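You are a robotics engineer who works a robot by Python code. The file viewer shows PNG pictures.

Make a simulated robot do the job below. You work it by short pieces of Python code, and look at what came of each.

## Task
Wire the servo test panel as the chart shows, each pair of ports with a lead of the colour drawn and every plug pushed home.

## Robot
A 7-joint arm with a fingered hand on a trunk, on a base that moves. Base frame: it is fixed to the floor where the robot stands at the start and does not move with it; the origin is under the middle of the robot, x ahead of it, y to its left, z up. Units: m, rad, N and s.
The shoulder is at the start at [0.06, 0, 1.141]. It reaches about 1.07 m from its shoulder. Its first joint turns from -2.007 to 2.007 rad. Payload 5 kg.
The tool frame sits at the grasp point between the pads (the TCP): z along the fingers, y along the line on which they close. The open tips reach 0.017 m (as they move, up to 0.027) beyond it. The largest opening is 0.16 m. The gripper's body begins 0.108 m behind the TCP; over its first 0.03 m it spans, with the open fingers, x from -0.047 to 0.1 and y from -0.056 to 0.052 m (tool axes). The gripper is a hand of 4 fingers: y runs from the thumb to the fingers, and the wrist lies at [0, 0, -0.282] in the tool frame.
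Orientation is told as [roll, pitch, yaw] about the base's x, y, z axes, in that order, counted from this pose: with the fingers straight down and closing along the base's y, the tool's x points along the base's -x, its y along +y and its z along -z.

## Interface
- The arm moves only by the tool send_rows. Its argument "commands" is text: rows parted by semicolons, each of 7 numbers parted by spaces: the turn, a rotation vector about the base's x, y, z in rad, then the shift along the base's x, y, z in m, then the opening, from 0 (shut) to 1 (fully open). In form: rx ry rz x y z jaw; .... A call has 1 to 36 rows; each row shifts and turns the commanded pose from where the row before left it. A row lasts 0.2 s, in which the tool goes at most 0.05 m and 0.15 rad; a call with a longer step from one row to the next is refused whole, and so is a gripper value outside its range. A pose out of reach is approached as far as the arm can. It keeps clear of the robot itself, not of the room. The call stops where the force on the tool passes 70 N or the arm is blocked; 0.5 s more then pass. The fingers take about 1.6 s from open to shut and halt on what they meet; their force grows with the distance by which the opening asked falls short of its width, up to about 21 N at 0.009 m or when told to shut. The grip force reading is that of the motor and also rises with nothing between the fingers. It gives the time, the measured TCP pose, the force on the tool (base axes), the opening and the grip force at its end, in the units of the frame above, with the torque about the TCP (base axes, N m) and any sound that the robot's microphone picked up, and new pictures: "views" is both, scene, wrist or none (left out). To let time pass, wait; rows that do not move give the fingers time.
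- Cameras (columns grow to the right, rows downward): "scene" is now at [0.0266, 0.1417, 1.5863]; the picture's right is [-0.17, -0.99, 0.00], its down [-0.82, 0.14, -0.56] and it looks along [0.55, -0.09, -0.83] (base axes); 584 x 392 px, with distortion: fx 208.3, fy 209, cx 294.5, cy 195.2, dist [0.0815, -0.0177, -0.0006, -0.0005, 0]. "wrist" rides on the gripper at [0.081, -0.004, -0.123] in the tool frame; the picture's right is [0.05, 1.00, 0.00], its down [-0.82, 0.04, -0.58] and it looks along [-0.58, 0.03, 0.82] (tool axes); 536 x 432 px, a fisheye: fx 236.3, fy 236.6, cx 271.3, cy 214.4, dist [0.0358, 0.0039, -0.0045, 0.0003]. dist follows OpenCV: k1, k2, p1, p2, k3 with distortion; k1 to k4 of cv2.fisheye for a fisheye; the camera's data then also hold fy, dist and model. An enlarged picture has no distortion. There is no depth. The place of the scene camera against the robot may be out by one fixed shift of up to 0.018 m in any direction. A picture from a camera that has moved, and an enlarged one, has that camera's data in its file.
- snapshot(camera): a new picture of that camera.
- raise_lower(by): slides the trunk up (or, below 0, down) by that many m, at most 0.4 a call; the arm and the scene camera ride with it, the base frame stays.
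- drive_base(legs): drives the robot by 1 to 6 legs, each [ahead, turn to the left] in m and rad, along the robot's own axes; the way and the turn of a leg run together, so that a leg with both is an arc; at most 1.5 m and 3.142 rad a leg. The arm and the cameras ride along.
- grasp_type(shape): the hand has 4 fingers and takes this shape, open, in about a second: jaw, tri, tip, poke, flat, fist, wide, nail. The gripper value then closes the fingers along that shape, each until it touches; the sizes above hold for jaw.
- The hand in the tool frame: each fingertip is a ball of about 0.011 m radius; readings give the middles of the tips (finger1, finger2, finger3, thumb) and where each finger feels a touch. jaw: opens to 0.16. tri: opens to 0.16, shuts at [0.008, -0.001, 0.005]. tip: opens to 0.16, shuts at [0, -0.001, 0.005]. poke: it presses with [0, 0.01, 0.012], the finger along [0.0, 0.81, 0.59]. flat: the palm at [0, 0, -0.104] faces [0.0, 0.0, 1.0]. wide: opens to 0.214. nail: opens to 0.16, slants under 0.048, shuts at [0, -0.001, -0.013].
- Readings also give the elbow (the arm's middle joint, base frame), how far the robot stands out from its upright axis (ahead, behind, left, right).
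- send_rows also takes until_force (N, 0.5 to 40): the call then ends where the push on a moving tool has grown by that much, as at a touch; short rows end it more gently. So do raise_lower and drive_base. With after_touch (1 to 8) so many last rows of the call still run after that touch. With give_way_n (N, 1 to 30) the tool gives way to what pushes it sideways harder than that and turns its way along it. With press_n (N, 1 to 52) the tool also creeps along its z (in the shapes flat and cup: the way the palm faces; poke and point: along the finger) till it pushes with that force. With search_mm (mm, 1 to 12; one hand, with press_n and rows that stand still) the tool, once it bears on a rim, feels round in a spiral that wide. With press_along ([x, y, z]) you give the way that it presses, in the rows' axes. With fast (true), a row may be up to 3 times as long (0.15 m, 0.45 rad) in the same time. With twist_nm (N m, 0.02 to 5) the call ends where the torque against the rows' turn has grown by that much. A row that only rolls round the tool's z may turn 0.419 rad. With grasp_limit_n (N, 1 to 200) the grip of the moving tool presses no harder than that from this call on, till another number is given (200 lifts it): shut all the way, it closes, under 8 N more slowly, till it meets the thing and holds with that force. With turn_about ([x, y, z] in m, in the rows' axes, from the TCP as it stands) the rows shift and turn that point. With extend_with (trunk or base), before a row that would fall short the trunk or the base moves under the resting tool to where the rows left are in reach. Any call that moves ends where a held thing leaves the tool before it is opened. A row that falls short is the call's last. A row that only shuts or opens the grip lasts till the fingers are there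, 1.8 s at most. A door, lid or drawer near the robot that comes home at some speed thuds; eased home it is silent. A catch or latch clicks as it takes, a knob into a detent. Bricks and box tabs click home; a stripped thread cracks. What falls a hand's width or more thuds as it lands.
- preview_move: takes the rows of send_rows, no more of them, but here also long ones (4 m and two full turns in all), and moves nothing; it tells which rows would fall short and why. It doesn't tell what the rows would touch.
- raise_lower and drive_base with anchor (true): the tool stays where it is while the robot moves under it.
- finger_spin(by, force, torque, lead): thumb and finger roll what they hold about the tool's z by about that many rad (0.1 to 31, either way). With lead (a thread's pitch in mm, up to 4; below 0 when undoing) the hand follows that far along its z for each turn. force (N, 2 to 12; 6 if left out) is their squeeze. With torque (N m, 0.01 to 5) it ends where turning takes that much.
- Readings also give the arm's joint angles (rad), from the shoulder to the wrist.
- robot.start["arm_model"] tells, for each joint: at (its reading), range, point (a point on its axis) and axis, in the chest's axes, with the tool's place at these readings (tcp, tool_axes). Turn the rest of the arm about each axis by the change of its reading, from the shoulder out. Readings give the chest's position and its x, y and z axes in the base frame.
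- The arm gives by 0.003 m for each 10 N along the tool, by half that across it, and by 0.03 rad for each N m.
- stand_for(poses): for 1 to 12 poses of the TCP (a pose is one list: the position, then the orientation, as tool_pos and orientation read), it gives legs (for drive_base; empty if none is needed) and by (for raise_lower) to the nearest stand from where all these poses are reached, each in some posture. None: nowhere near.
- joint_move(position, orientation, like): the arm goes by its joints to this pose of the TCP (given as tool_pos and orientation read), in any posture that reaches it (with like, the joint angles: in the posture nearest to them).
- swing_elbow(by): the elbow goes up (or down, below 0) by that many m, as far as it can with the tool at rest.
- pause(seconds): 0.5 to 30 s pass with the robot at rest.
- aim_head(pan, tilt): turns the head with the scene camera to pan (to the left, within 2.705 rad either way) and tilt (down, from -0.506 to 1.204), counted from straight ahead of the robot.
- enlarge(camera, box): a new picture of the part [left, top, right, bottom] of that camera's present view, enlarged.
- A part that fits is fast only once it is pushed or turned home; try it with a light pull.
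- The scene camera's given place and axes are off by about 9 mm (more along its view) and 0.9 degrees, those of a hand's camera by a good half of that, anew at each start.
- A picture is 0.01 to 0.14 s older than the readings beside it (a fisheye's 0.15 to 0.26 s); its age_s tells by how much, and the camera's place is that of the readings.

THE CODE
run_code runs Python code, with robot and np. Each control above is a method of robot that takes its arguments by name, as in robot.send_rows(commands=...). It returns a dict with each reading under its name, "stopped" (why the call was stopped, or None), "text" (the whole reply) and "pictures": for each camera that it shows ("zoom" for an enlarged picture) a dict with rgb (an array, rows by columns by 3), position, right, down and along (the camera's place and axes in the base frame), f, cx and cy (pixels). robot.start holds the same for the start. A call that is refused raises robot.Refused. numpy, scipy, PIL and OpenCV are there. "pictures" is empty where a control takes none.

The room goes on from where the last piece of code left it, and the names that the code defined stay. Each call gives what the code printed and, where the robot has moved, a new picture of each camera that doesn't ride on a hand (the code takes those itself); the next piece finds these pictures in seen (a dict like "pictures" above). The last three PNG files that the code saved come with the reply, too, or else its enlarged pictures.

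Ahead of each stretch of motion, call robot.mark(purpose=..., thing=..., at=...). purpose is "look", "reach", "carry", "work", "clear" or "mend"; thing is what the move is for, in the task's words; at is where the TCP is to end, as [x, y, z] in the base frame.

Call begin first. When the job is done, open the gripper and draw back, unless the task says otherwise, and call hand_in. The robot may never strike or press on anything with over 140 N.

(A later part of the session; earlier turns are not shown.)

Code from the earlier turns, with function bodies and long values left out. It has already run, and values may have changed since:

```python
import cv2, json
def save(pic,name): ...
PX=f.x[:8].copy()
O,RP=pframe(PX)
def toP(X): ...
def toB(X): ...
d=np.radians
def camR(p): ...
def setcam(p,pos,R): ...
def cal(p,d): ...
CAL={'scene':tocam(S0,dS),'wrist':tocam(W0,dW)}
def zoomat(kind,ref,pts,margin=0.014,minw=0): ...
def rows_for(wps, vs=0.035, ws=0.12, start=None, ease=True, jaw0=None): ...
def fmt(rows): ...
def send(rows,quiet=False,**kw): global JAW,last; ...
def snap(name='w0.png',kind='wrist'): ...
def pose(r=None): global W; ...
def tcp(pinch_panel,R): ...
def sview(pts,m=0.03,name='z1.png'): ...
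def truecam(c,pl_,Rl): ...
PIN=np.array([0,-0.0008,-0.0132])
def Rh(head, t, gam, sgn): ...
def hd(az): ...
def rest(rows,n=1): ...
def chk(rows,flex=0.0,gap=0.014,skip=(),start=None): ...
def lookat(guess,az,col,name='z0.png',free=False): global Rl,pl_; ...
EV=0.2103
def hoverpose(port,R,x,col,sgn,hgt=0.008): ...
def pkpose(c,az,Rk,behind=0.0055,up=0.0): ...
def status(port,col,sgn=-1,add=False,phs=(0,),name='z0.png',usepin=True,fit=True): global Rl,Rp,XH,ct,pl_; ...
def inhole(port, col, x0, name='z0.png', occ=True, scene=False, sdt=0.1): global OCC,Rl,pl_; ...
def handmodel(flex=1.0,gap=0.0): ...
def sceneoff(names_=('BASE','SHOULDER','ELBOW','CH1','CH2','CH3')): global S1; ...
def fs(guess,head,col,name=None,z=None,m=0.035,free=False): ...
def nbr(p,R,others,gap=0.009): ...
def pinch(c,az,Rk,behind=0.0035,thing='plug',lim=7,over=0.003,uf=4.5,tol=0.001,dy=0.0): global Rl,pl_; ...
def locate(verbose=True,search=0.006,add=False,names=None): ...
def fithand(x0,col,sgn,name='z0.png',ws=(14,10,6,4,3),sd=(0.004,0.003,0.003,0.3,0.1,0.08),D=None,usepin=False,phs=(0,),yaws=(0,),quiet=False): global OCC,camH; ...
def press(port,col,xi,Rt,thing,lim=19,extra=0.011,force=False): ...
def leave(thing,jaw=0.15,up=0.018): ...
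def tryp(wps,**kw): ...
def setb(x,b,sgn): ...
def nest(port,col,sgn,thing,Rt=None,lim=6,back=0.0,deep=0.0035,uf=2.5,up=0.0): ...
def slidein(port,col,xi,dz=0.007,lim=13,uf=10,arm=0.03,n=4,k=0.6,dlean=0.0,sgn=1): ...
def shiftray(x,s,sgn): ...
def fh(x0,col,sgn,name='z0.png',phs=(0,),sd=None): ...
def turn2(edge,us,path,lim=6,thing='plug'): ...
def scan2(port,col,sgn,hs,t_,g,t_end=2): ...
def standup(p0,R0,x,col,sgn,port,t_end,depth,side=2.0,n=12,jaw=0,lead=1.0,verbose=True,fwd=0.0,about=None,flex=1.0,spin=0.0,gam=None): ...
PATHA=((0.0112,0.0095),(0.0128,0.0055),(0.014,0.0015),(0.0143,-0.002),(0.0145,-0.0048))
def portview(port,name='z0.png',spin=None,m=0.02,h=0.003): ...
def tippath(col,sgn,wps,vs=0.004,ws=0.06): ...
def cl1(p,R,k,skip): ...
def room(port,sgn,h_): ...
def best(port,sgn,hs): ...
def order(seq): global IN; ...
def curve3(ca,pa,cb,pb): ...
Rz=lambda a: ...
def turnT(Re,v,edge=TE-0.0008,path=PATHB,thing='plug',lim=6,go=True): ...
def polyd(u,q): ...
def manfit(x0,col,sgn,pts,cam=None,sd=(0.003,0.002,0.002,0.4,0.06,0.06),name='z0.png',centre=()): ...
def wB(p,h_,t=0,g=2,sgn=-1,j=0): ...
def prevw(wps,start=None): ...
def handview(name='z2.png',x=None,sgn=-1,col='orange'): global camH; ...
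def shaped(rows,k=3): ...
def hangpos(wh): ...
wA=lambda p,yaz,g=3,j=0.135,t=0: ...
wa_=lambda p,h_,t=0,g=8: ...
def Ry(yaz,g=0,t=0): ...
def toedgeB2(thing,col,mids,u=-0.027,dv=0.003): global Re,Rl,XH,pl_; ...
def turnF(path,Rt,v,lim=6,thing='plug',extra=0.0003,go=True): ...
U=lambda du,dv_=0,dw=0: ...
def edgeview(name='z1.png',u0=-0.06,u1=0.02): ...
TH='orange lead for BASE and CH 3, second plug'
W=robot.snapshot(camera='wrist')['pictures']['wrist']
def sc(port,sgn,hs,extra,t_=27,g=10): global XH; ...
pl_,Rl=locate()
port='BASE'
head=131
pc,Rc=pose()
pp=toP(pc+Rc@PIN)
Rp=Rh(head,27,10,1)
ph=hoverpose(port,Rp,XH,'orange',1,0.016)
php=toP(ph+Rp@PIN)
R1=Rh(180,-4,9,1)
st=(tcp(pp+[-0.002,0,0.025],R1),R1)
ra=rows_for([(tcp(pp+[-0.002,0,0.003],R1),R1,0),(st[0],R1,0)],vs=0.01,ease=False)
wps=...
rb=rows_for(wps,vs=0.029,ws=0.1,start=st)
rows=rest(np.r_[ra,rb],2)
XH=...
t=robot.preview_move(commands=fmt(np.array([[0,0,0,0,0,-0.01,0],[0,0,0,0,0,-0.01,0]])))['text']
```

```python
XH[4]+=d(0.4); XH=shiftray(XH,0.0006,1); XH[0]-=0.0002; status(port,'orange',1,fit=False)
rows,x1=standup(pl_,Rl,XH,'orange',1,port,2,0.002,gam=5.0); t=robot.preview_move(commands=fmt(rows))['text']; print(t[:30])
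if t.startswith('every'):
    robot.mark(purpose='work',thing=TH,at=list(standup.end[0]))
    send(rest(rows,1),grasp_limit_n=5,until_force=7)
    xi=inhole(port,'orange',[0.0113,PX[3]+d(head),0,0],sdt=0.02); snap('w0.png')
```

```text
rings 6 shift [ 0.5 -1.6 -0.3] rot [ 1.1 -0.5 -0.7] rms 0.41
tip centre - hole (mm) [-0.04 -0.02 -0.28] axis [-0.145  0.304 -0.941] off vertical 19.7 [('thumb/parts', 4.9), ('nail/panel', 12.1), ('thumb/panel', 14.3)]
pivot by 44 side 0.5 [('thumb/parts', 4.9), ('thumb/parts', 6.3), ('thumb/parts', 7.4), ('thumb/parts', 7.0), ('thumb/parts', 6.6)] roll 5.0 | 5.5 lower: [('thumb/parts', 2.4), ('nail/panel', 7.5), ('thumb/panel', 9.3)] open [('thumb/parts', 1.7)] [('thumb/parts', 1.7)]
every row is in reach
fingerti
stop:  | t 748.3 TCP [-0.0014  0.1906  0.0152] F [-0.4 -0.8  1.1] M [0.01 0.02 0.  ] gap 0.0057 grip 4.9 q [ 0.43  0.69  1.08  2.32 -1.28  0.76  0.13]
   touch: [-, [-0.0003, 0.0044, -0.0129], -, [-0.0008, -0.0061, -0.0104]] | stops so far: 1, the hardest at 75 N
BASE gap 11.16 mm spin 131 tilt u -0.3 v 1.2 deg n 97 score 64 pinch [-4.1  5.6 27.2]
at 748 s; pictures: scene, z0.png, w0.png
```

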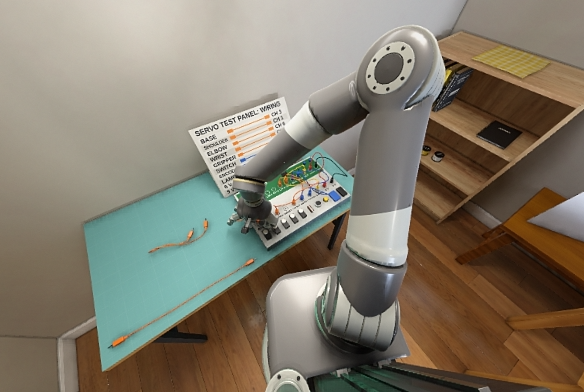

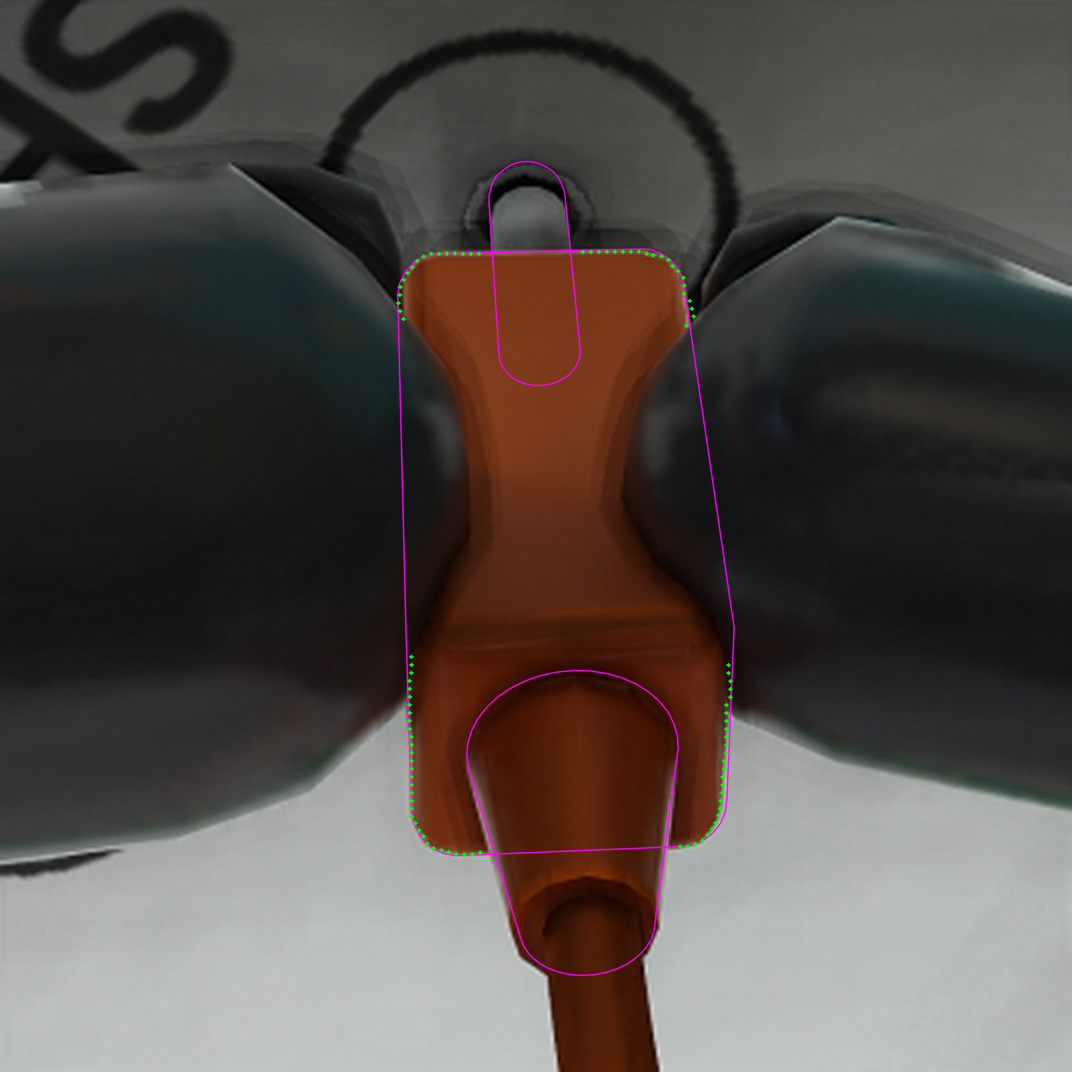

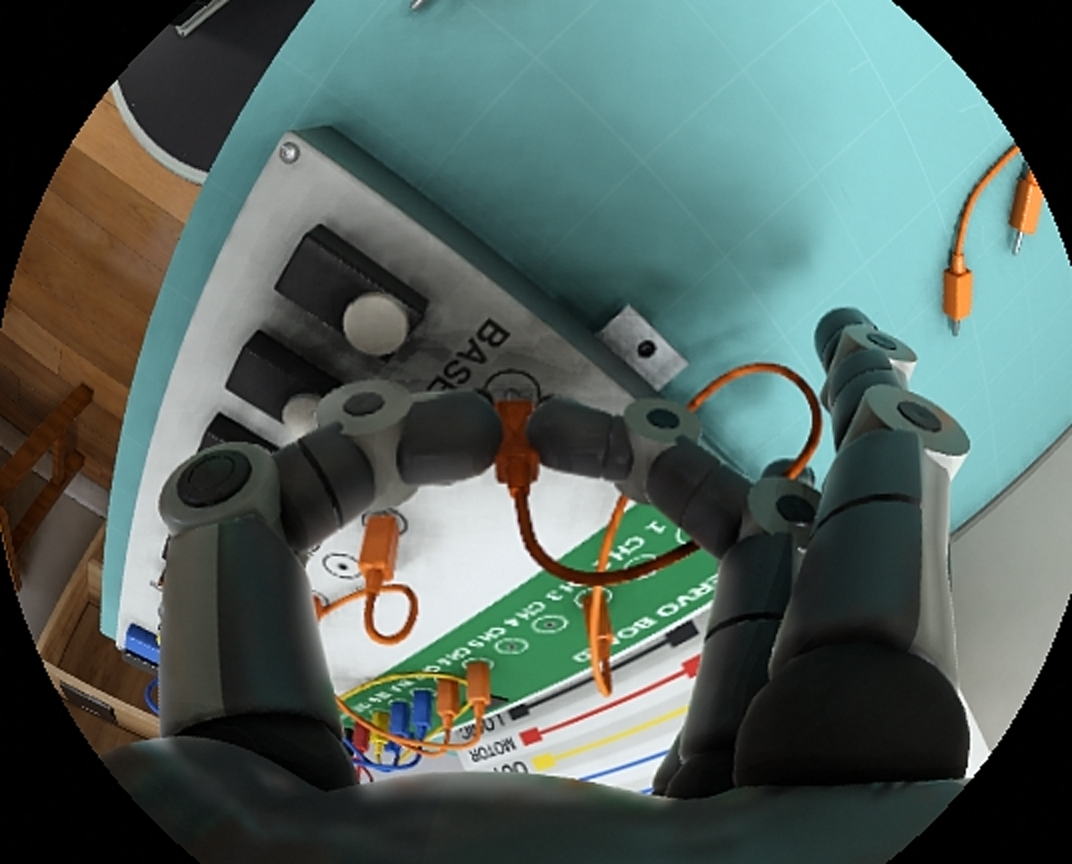

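```python
rows=slidein(port,'orange',xi,dz=0.005,sgn=1,k=0.5,dlean=1)
robot.mark(purpose='work',thing=TH,at=list(pose()[0]+rows[:,3:6].sum(0)))
send(rows,grasp_limit_n=13,until_force=10)
xi=inhole(port,'orange',[0.0072,xi[1],0,0],sdt=0.02)
if xi[0]<0.0079 and np.hypot(*xi[2:])<d(4):
    press(port,'orange',xi,Rh(head,0,3,1),TH); snap('w0.png')
    SO=sceneoff(('SHOULDER','CH4','CH5','CH1','CH2','WRIST')); sview([toB([0.2,0.05,0.05]),toB([-0.1,0.05,0]),toB([0.2,0.33,-0.036]),toB([-0.1,0.33,-0.036])],0.01,'z1.png')
```

```text
n 5 clear [('thumb/parts', 2.5), ('thumb/parts', 3.3), ('thumb/parts', 4.3)] end thumb/parts 2.5
lean 1.6 -> 0.6
stop:  | t 749.7 TCP [-0.0019  0.1916  0.0093] F [-1.3 -1.6  3.8] M [-0.06  0.01 -0.01] gap 0.0043 grip 12.9 q [ 0.43  0.7   1.06  2.32 -1.28  0.75  0.12]
   touch: [-, [-0.0017, 0.0051, -0.0076], -, [-0.0025, -0.0069, -0.0066]] | stops so far: 1, the hardest at 75 N
BASE gap 5.52 mm spin 131 tilt u 0.8 v -0.3 deg n 97 score 76 pinch [-4.5  5.1 22.7]
n 5 clear [('thumb/parts', 3.0), ('thumb/parts', 8.1), ('thumb/parts', 13.6)] end thumb/parts 18.8
stop:  | t 751.3 TCP [0.0018 0.1865 0.0253] F [-0.1  0.4 -0.2] M [ 0.02 -0.01  0.01] gap 0.0215 grip 0.0 q [ 0.46  0.7   1.11  2.27 -1.21  0.84 -0.01]
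   mean force: [-0.2, -0.23, -0.75] | stops so far: 1, the hardest at 75 N
BASE gap 6.68 mm spin 131 tilt u 1.7 v 0.8 deg n 157 score 117 pinch [ 0.3  0.3 38.1]
stop: stopped in row 9: the force on the tool changed by as much as was aske | t 754.5 TCP [0.0027 0.1854 0.0181] F [-1.  -0.7  3.9] M [-0.   -0.01 -0.03] gap 0.0046 grip 21.0 q [ 0.44  0.71  1.09  2.27 -1.22  0.83  0.  ]
   touch: [-, [0.0, 0.0036, -0.0035], -, [-0.0001, -0.0084, -0.0042]] | heard: snap | stops so far: 1, the hardest at 75 N
BASE gap 0.28 mm spin 131 tilt u -0.6 v -0.7 deg n 131 score 110 pinch [-0.  -0.2 32.3]
['6V', 'MOTOR', '9V', 'LOGIC', 'OUT', 'LAMP', 'INB', 'SWITCH', 'INA', 'ENCODER', 'CH7', 'GRIPPER', 'CH6', 'ELBOW', 'CH3', 'BASE']
scene off [-0.8  0.3  0. ] 2
at 754 s; pictures: scene, z0.png, w0.png, z1.png
```

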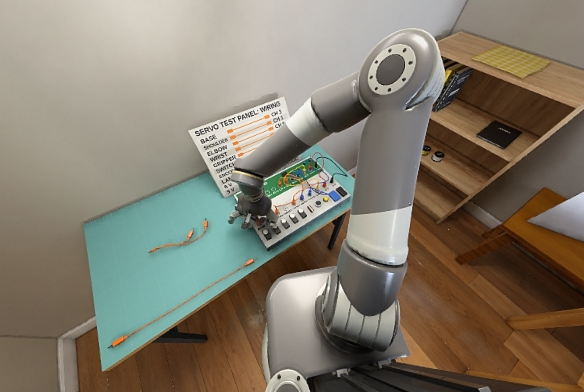

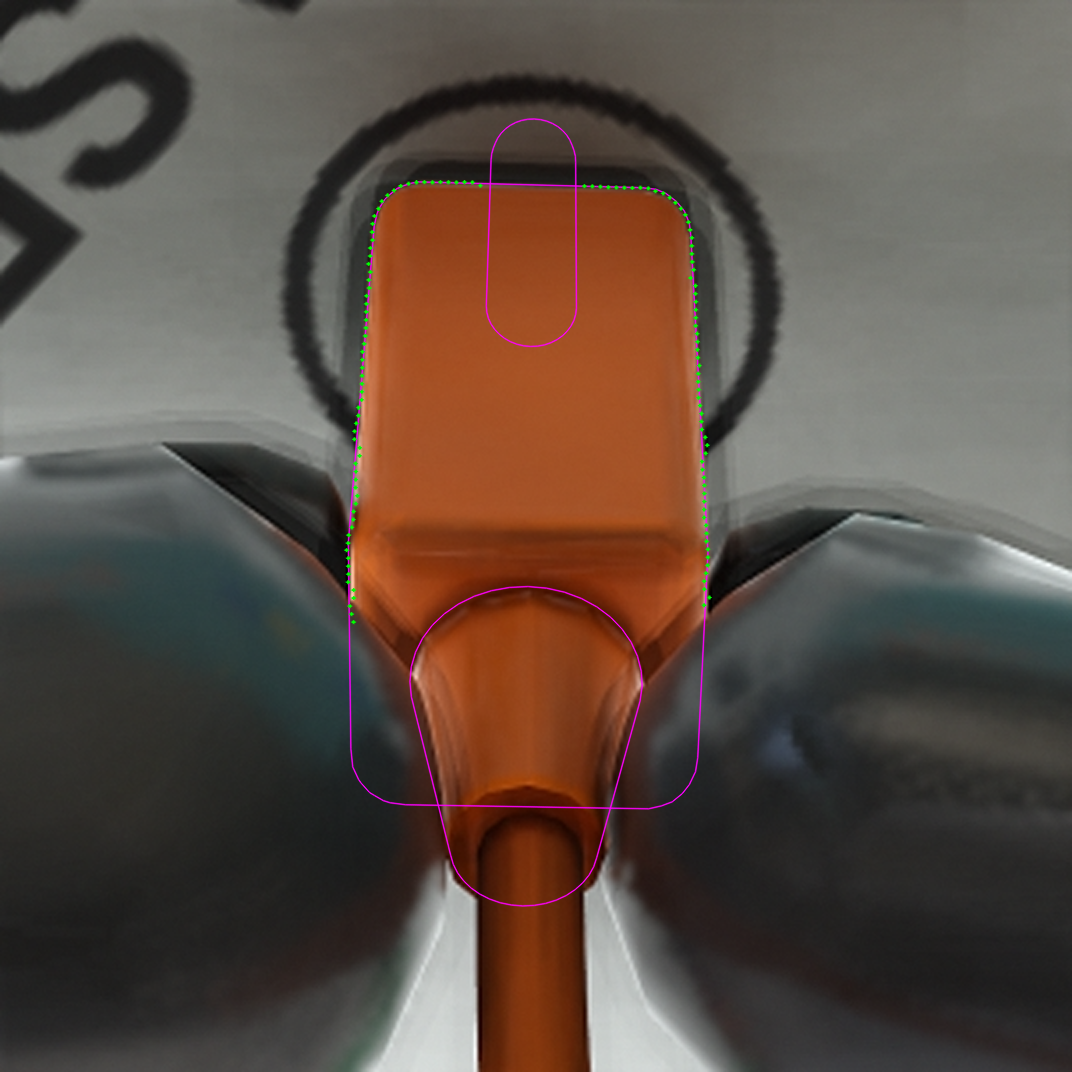

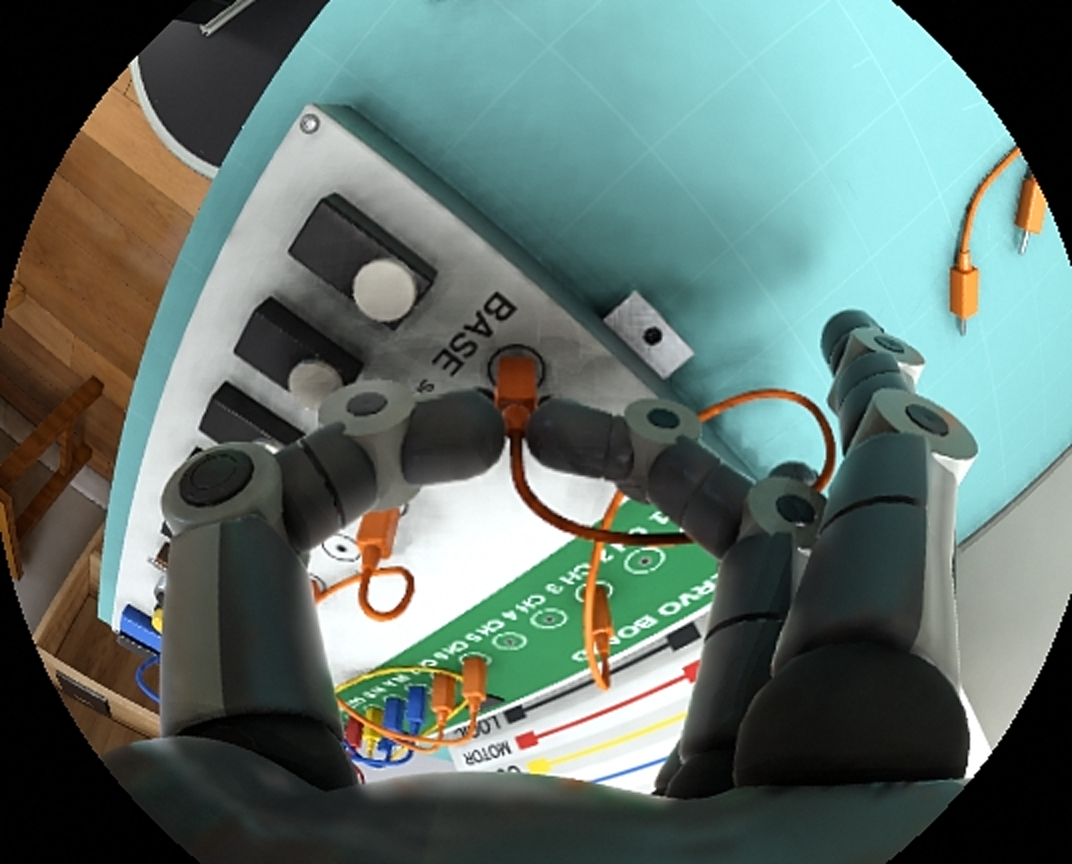

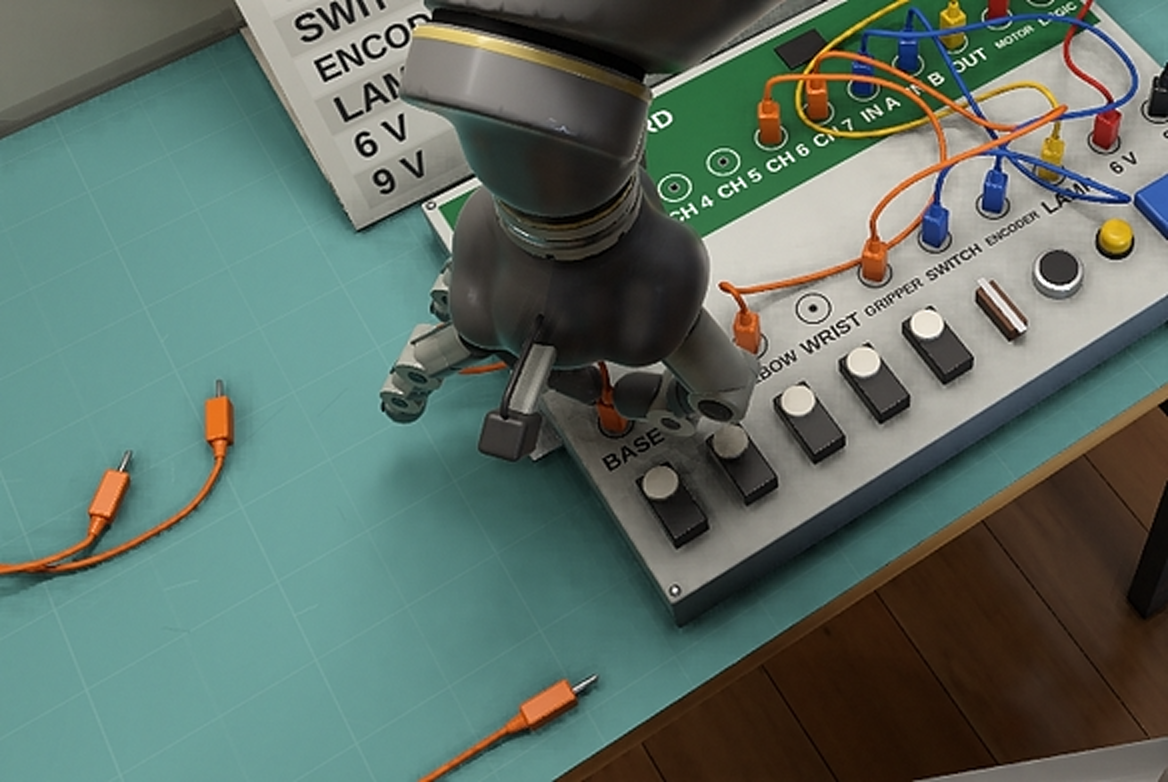

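```python
def rise(thing,dxy=(0,0),h=0.095,jaw=0.15):
    r0,p0,Rc=leave('',jaw); sh=RP@np.array([dxy[0],dxy[1],0]); up=h-0.0215
    rows=np.r_[r0,[np.r_[0,0,0,sh*f+[0,0,up*f],jaw] for f in (0.22,0.3,0.3,0.18)]]
    robot.mark(purpose='clear',thing=thing,at=list(pose()[0]+rows[:,3:6].sum(0))); r=send(rows,grasp_limit_n=200); print(r['fingertips']); snap('w0.png'); return r
rise(TH,hd(131)[:2]*0.012,0.1)
SO=sceneoff(('SHOULDER','CH4','CH5','CH1','CH2','WRIST')); sview([toB([0.2,0.05,0.05]),toB([-0.1,0.05,0]),toB([0.2,0.33,-0.036]),toB([-0.1,0.33,-0.036])],0.01,'z1.png')
```

```text
stop:  | t 756.6 TCP [-0.0069  0.1944  0.1207] F [ 0.3  0.1 -0.7] M [-0.02 -0.01  0.05] gap 0.0244 grip 0.0 q [ 0.69  0.56  1.42  2.25 -0.99  1.02 -0.24]
   stops so far: 1, the hardest at 75 N
[[0.0297, 0.1255, -0.0154], [0.0008, 0.0226, -0.012], [-0.0296, 0.125, -0.015], [0.0003, -0.0252, -0.0145]]
scene off [-0.7  0.3  0. ] 2
at 757 s; pictures: scene, w0.png, z1.png
```

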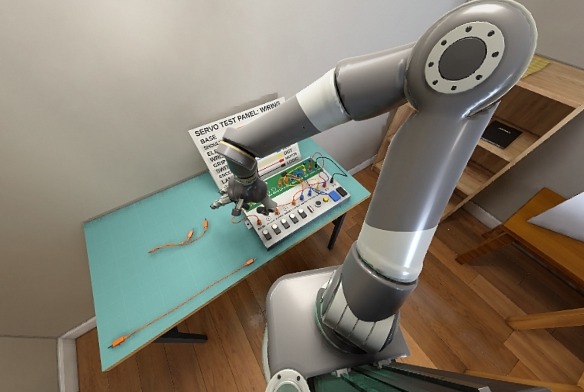

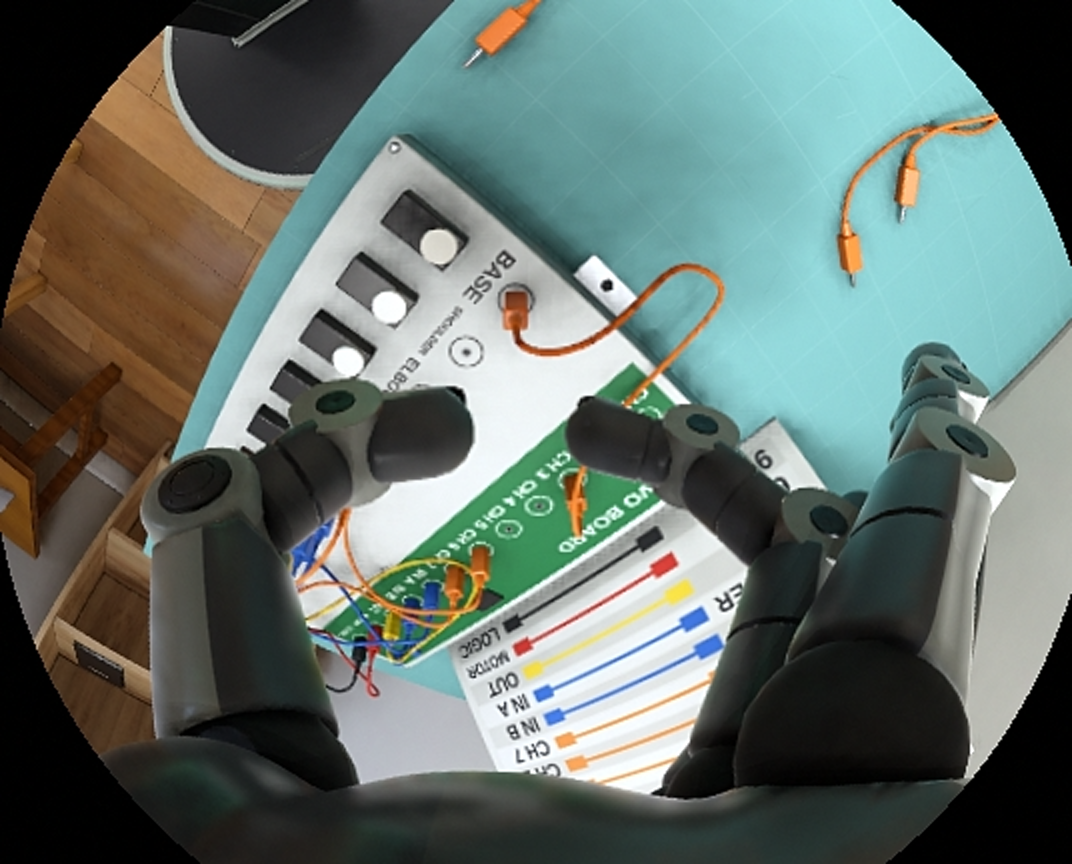

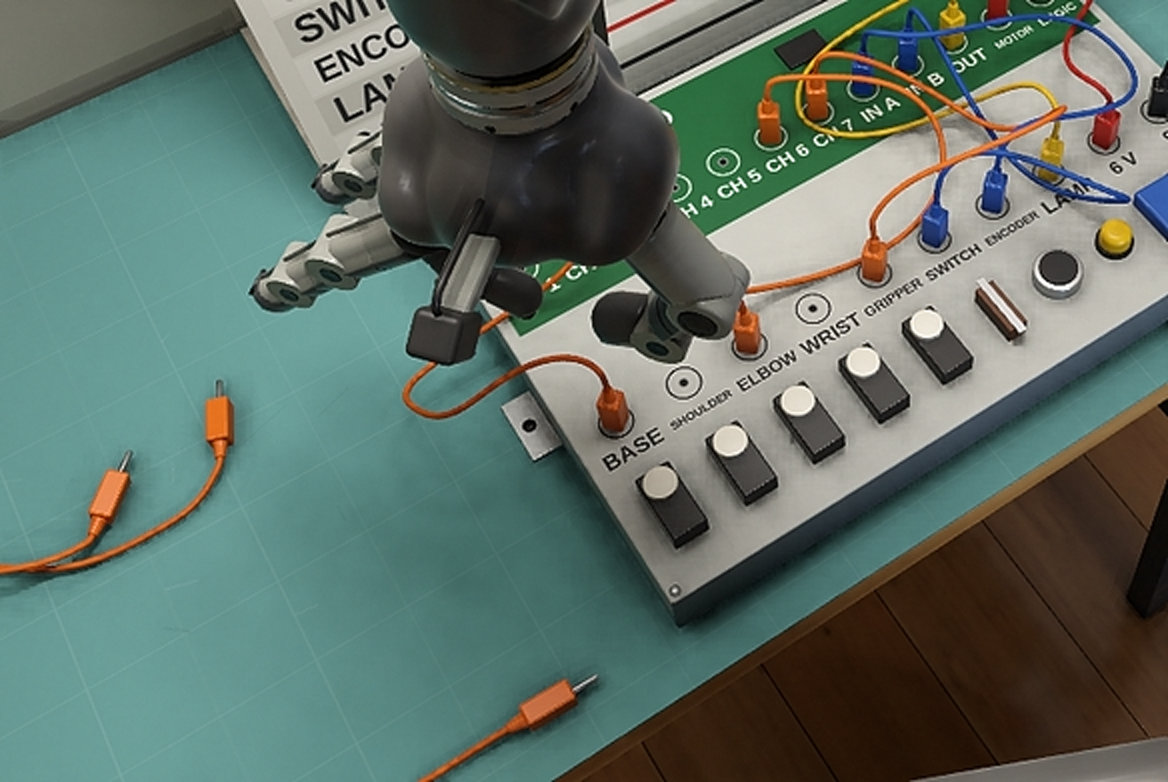

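```python
pl_,Rl=locate()
pts=[toB([0.0,0.18,0.06]),toB([0.06,0.3,-0.02]),toB([0.12,0.11,0.07]),toB([0.12,0.2,0.0]),toB([0.0,0.18,0.0])]
cb=truecam(cal(zoomat('wrist',W,pts,0.012),CAL['wrist']),pl_,Rl); save(cv2.resize(cb['rgb'],None,fx=2,fy=2,interpolation=cv2.INTER_CUBIC),'z0.png')
ca=sview(pts,0.012,'z1.png'); ca=setcam(ca,ca['position']-SO,camR(ca))
```

```text
rings 8 shift [-2.1  0.1 -1.4] rot [ 0.2  1.  -1.5] rms 0.46
at 757 s; pictures: z0.png, z1.png
```

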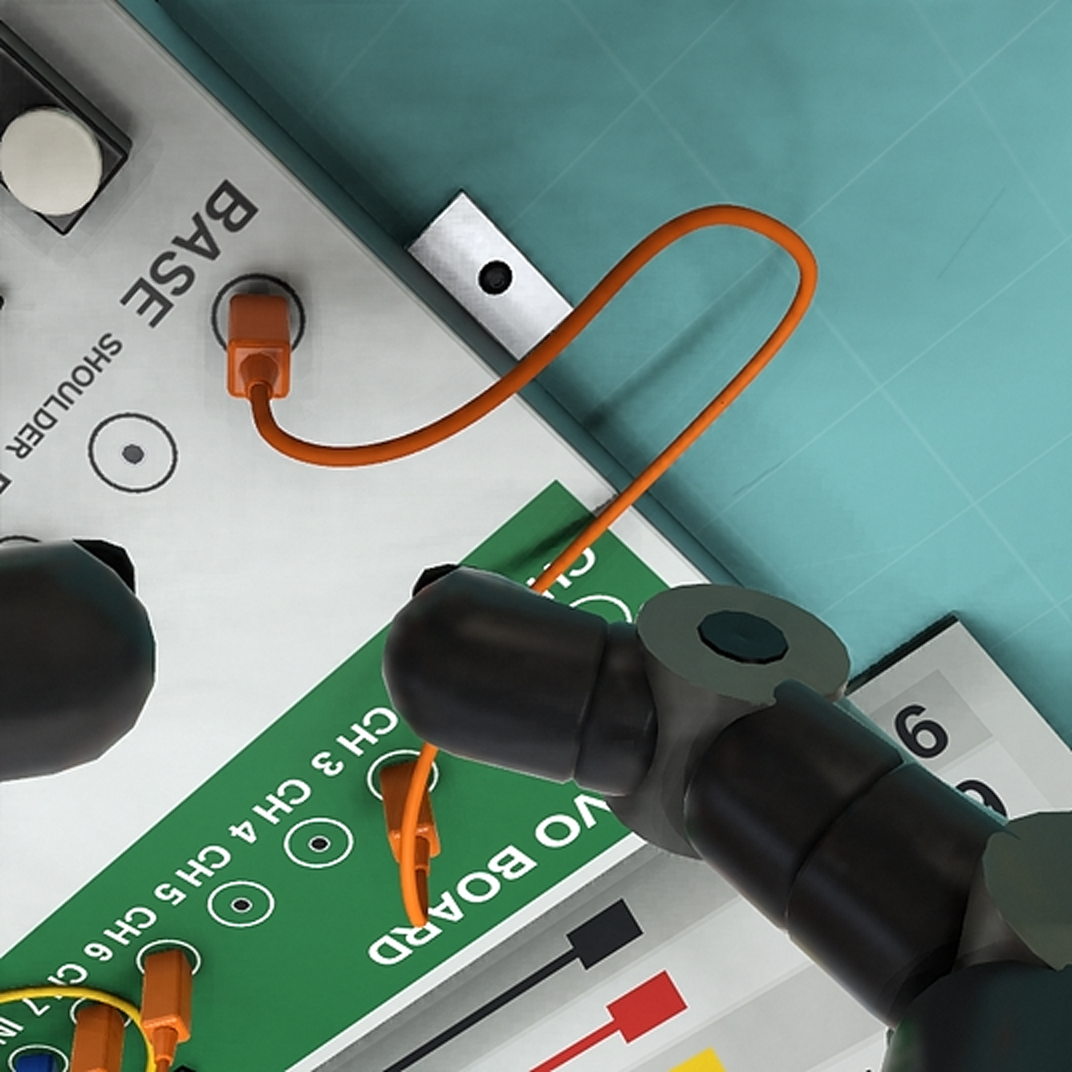

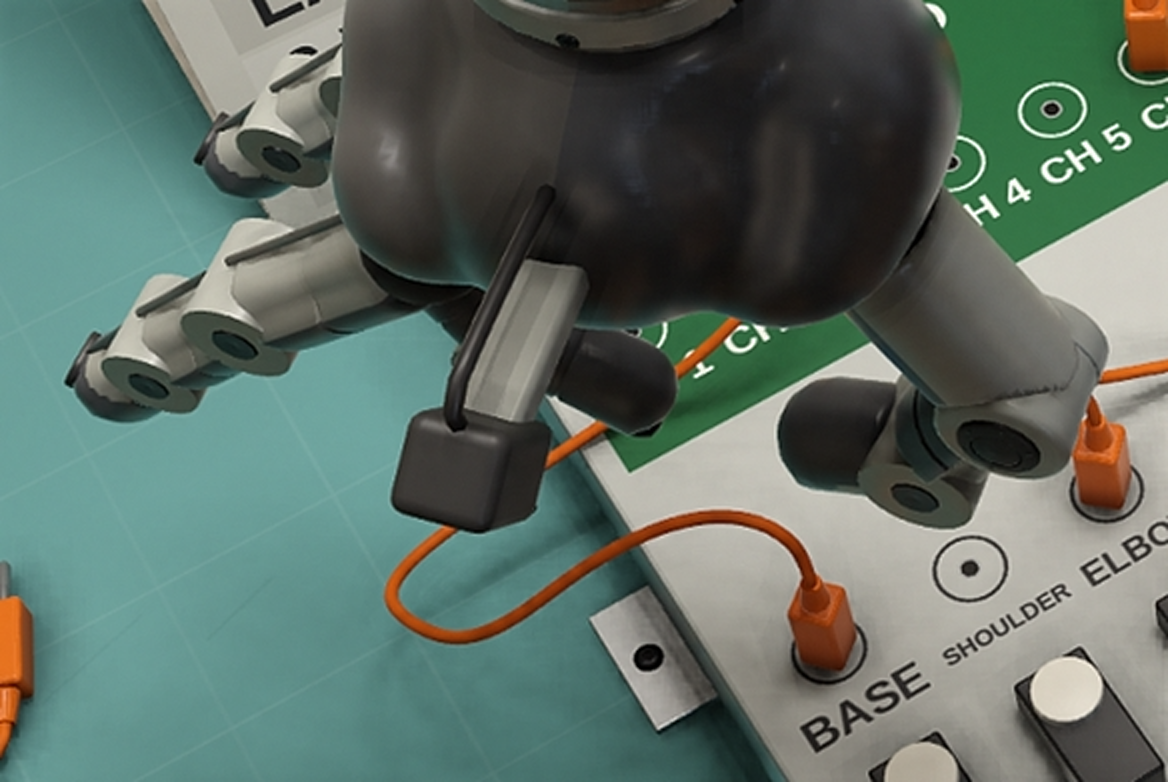

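```python
cbX=cb
c1=curve3(cb,[(265,420),(310,455),(390,452),(470,412),(540,355),(610,285),(680,225),(750,215),(805,260)],ca,[(812,580),(790,542),(750,520),(700,518),(640,538),(580,570),(520,615),(470,636),(425,630),(393,600),(405,565),(450,530)])
c2=curve3(cb,[(790,325),(720,405),(650,475),(590,535),(545,585)],ca,[(393,600),(405,565),(450,530),(550,463),(605,426),(680,373),(738,320),(790,260)])
CX=np.r_[c1,c2]
def cordgap(p,R,C,flex=1,gap=0):
    t=np.linspace(0,len(C)-1,len(C)*6); Cs=np.c_[[np.interp(t,range(len(C)),C[:,i]) for i in range(3)]].T
    nm,X,rr=handmodel(flex,gap); X=toP(X@R.T+p); D=np.linalg.norm(X[:,None]-Cs[None],axis=2)-rr[:,None]-0.00175; o={}
    for n_,v in zip(nm,D.min(1)): o[n_]=min(o.get(n_,1),v)
    return {k:round(float(v)*1000) for k,v in o.items() if v<0.012}
Re=Rh(90,0,7,-1)
for w in (0.06,0.03,0.015,-0.005): print(w,cordgap(tcp([-0.027,EV+0.0125,w],Re),Re,CX))
```

```text
(265, 420) [-27. 214. 134.] 0.0
(310, 455) [  0. 195.  77.] 0.0
(390, 452) [ 28. 191.  34.] 0.0
(470, 412) [ 26. 210.  47.] 0.1
(540, 355) [ 29. 225.  45.] 0.2
(610, 285) [ 31. 241.  37.] 0.1
(680, 225) [ 33. 256.  35.] 0.0
(750, 215) [ 44. 266.  28.] 0.1
(805, 260) [ -2. 258. 136.] 0.0
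(790, 325) [102. 262. -30.] 0.1
(720, 405) [137. 236. -80.] 0.2
(650, 475) [126. 211. -56.] 0.0
(590, 535) [118. 191. -40.] 0.0
(545, 585) [128. 169. -50.] 0.0
0.06 {'thumb': 7}
0.03 {'thumb': -9, 'finger': 11, 'palm': -6}
0.015 {'thumb': -7, 'palm': -7}
-0.005 {'thumb': -6, 'palm': -10, 'wrist': -1}
at 757 s; pictures: none, as the robot has not moved
```

```python
TH='orange lead for WRIST and CH 2, first plug'
c,az=fs(toB([0.1374,0.3598,-0.03]),-20,'orange',name='z1.png',m=0.025); hk=np.degrees(az-PX[3])
Rk=Rh(hk,0,3,-1); pk=pkpose(c,az,Rk,0.004,0.016); kp=toP(pk+Rk@PIN); print(nbr(pkpose(c,az,Rk,0.004),Rk,['Y2'],gap=0.011))
r1=tryp([wA([0.06,0.28,0.125],54),wA(kp+[-0.006,-0.006,0.05],hk+88),(pk,Rk,0.135)],jaw0=0.15,ws=0.135); chk(r1,flex=0,gap=0.012)
robot.mark(purpose='mend',thing=TH,at=list(pk)); send(r1)
c,az,_,_=lookat(c,az,'orange'); snap('w0.png')
SO=sceneoff(('SHOULDER','CH4','CH5','CH1','CH2','WRIST')); ca=sview(pts,0.012,'z1.png'); ca=setcam(ca,ca['position']-SO,camR(ca))
```

```text
orange at [137.7 359.6 -30. ] heading -20.2 pitch 0.0 roll 0.0 n 63 score 62
{'Y2': [5.4, 31.1, 3.3]}
13 every row is in reach

n 13 clear [('nail/table', 14.3), ('nail/table', 26.3), ('nail/table', 50.4)] end nail/table 14.3
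stop:  | t 759.3 TCP [ 0.134   0.3631 -0.0235] F [-0.4  0.6  0.4] M [-0.   -0.01  0.01] gap 0.0218 grip 0.0 q [-0.12  1.05  0.96  1.7  -1.31  1.09 -0.47]
   mean force: [0.4, 0.1, -0.22] | stops so far: 1, the hardest at 75 N
rings 2 shift [-2.8 -1.  -0.1] rot [ 0.3  1.6 -5.4] rms 0.9
orange at [136.4 360.7 -30. ] heading -20.0 pitch 0.0 roll -0.0 n 138 score 128
scene off [-0.7  0.3  0. ] 5
at 759 s; pictures: scene, z0.png, w0.png, z1.png
```

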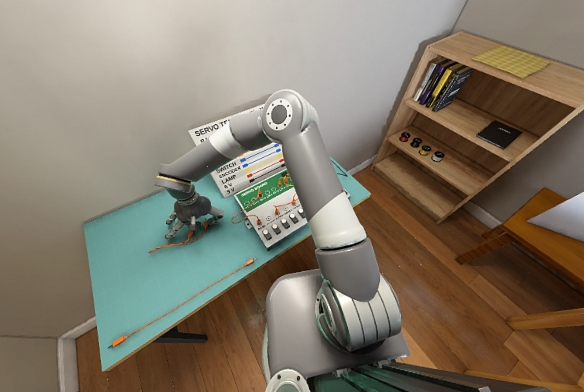

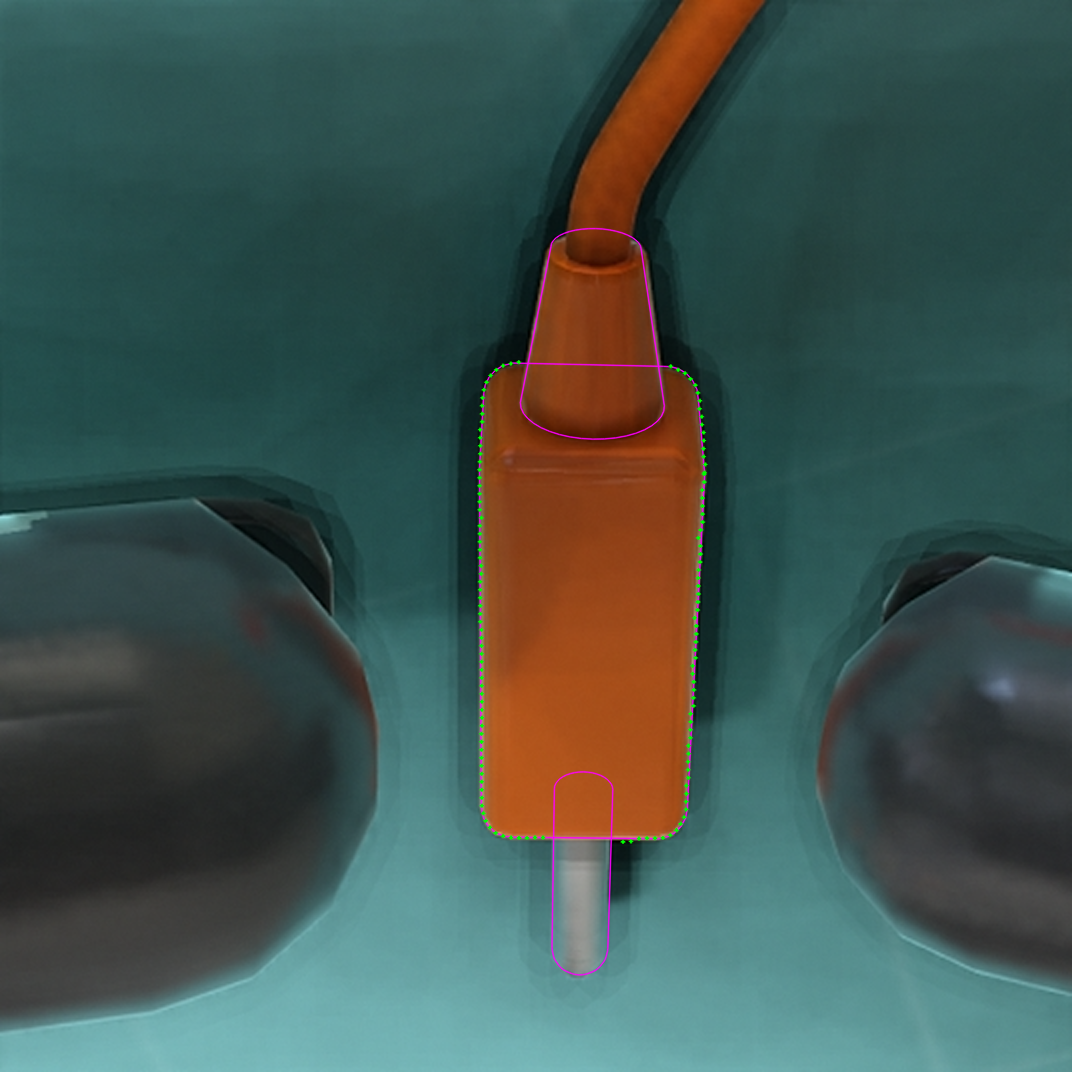

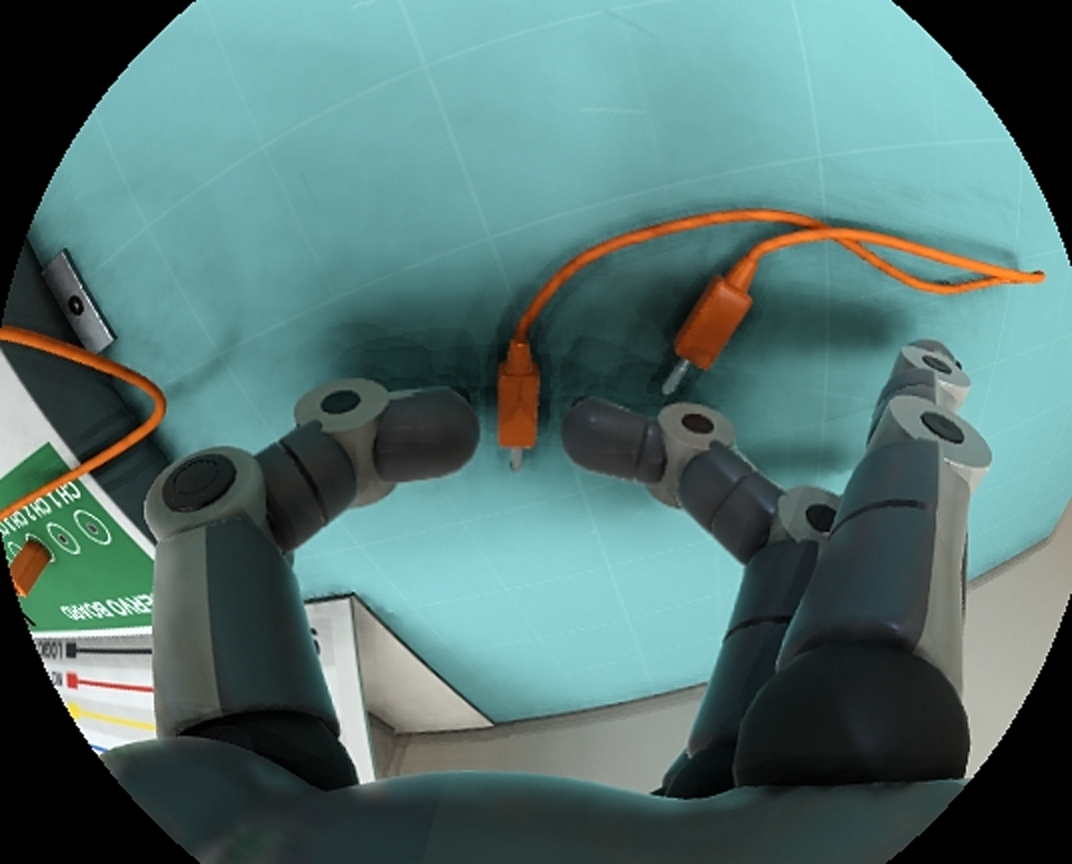

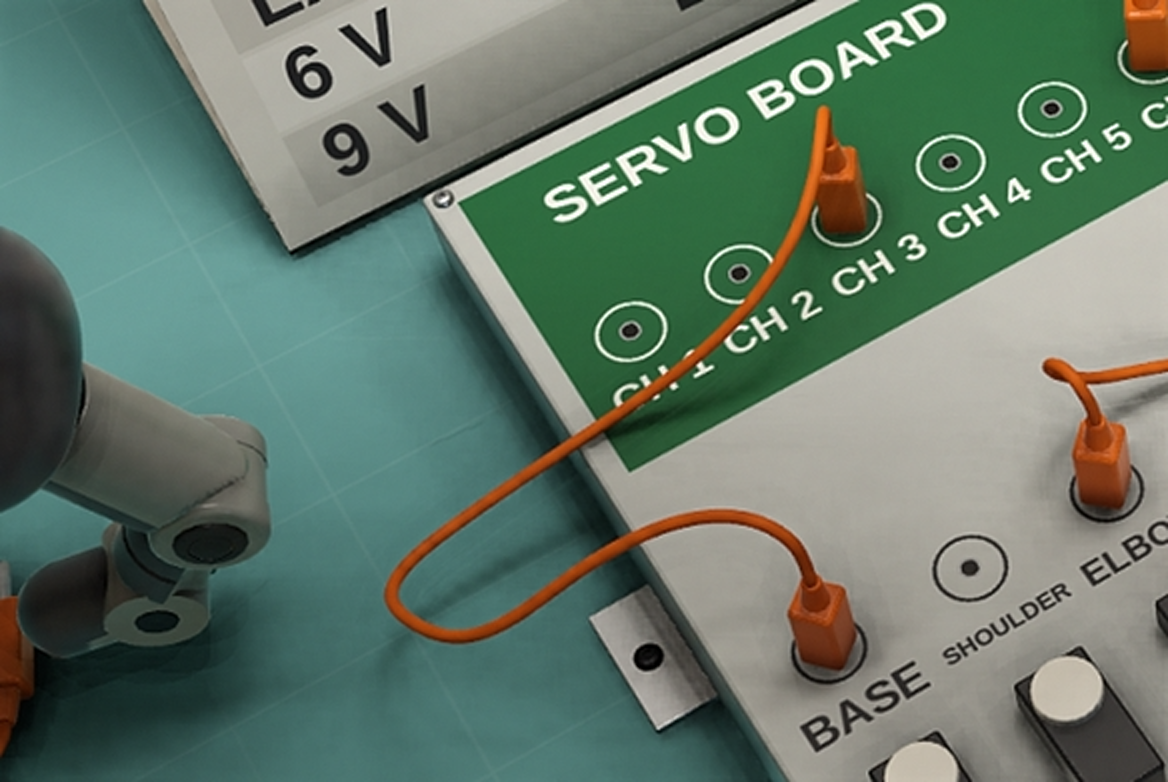

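```python
cb=truecam(cal(zoomat('wrist',W,[toB([0.085,0.16,0.02]),toB([0.08,0.26,0.0]),toB([0.114,0.15,0.0]),toB([0.09,0.14,0.05])],0.012),CAL['wrist']),pl_,Rl); save(cv2.resize(cb['rgb'],None,fx=2,fy=2,interpolation=cv2.INTER_CUBIC),'z1.png')
Rk=Rh(np.degrees(az-PX[3]),0,3,-1)
ok=pinch(c,az,Rk,0.0045,TH)
if ok: XH=fithand([0.004,0,0.005,0,0,0],'orange',-1,yaws=(0,)); snap('w0.png')
```

```text
stop: stopped in row 7: the force on the tool changed by as much as was aske | t 761.4 TCP [ 0.1339  0.3636 -0.0373] F [0.3 0.  2.2] M [-0.06 -0.02 -0.01] gap 0.0218 grip 0.0 q [-0.13  1.07  0.94  1.69 -1.32  1.07 -0.46]
   touch: [-, -, -, [-0.0004, -0.0235, -0.0022]] | stops so far: 1, the hardest at 75 N
above the aim by 0.2 mm
stop:  | t 763.4 TCP [ 0.1346  0.3648 -0.038 ] F [0.6 2.8 5.9] M [ 0.5  -0.2   0.05] gap 0.0079 grip 6.9 q [-0.12  1.08  0.95  1.7  -1.32  1.05 -0.45]
   touch: [[0.0302, 0.1086, 0.0063], [0.0004, 0.0056, -0.0137], [-0.0303, 0.1076, 0.0051], [-0.0003, -0.0082, -0.0125]] | stops so far: 1, the hardest at 75 N
in hand: behind 5.3 side -0.5 off 4.6 mm; pivot 0.4 yaw -0.8 roll -3.6 deg; n=97 score=81
at 763 s; pictures: scene, z1.png, z0.png, w0.png
```

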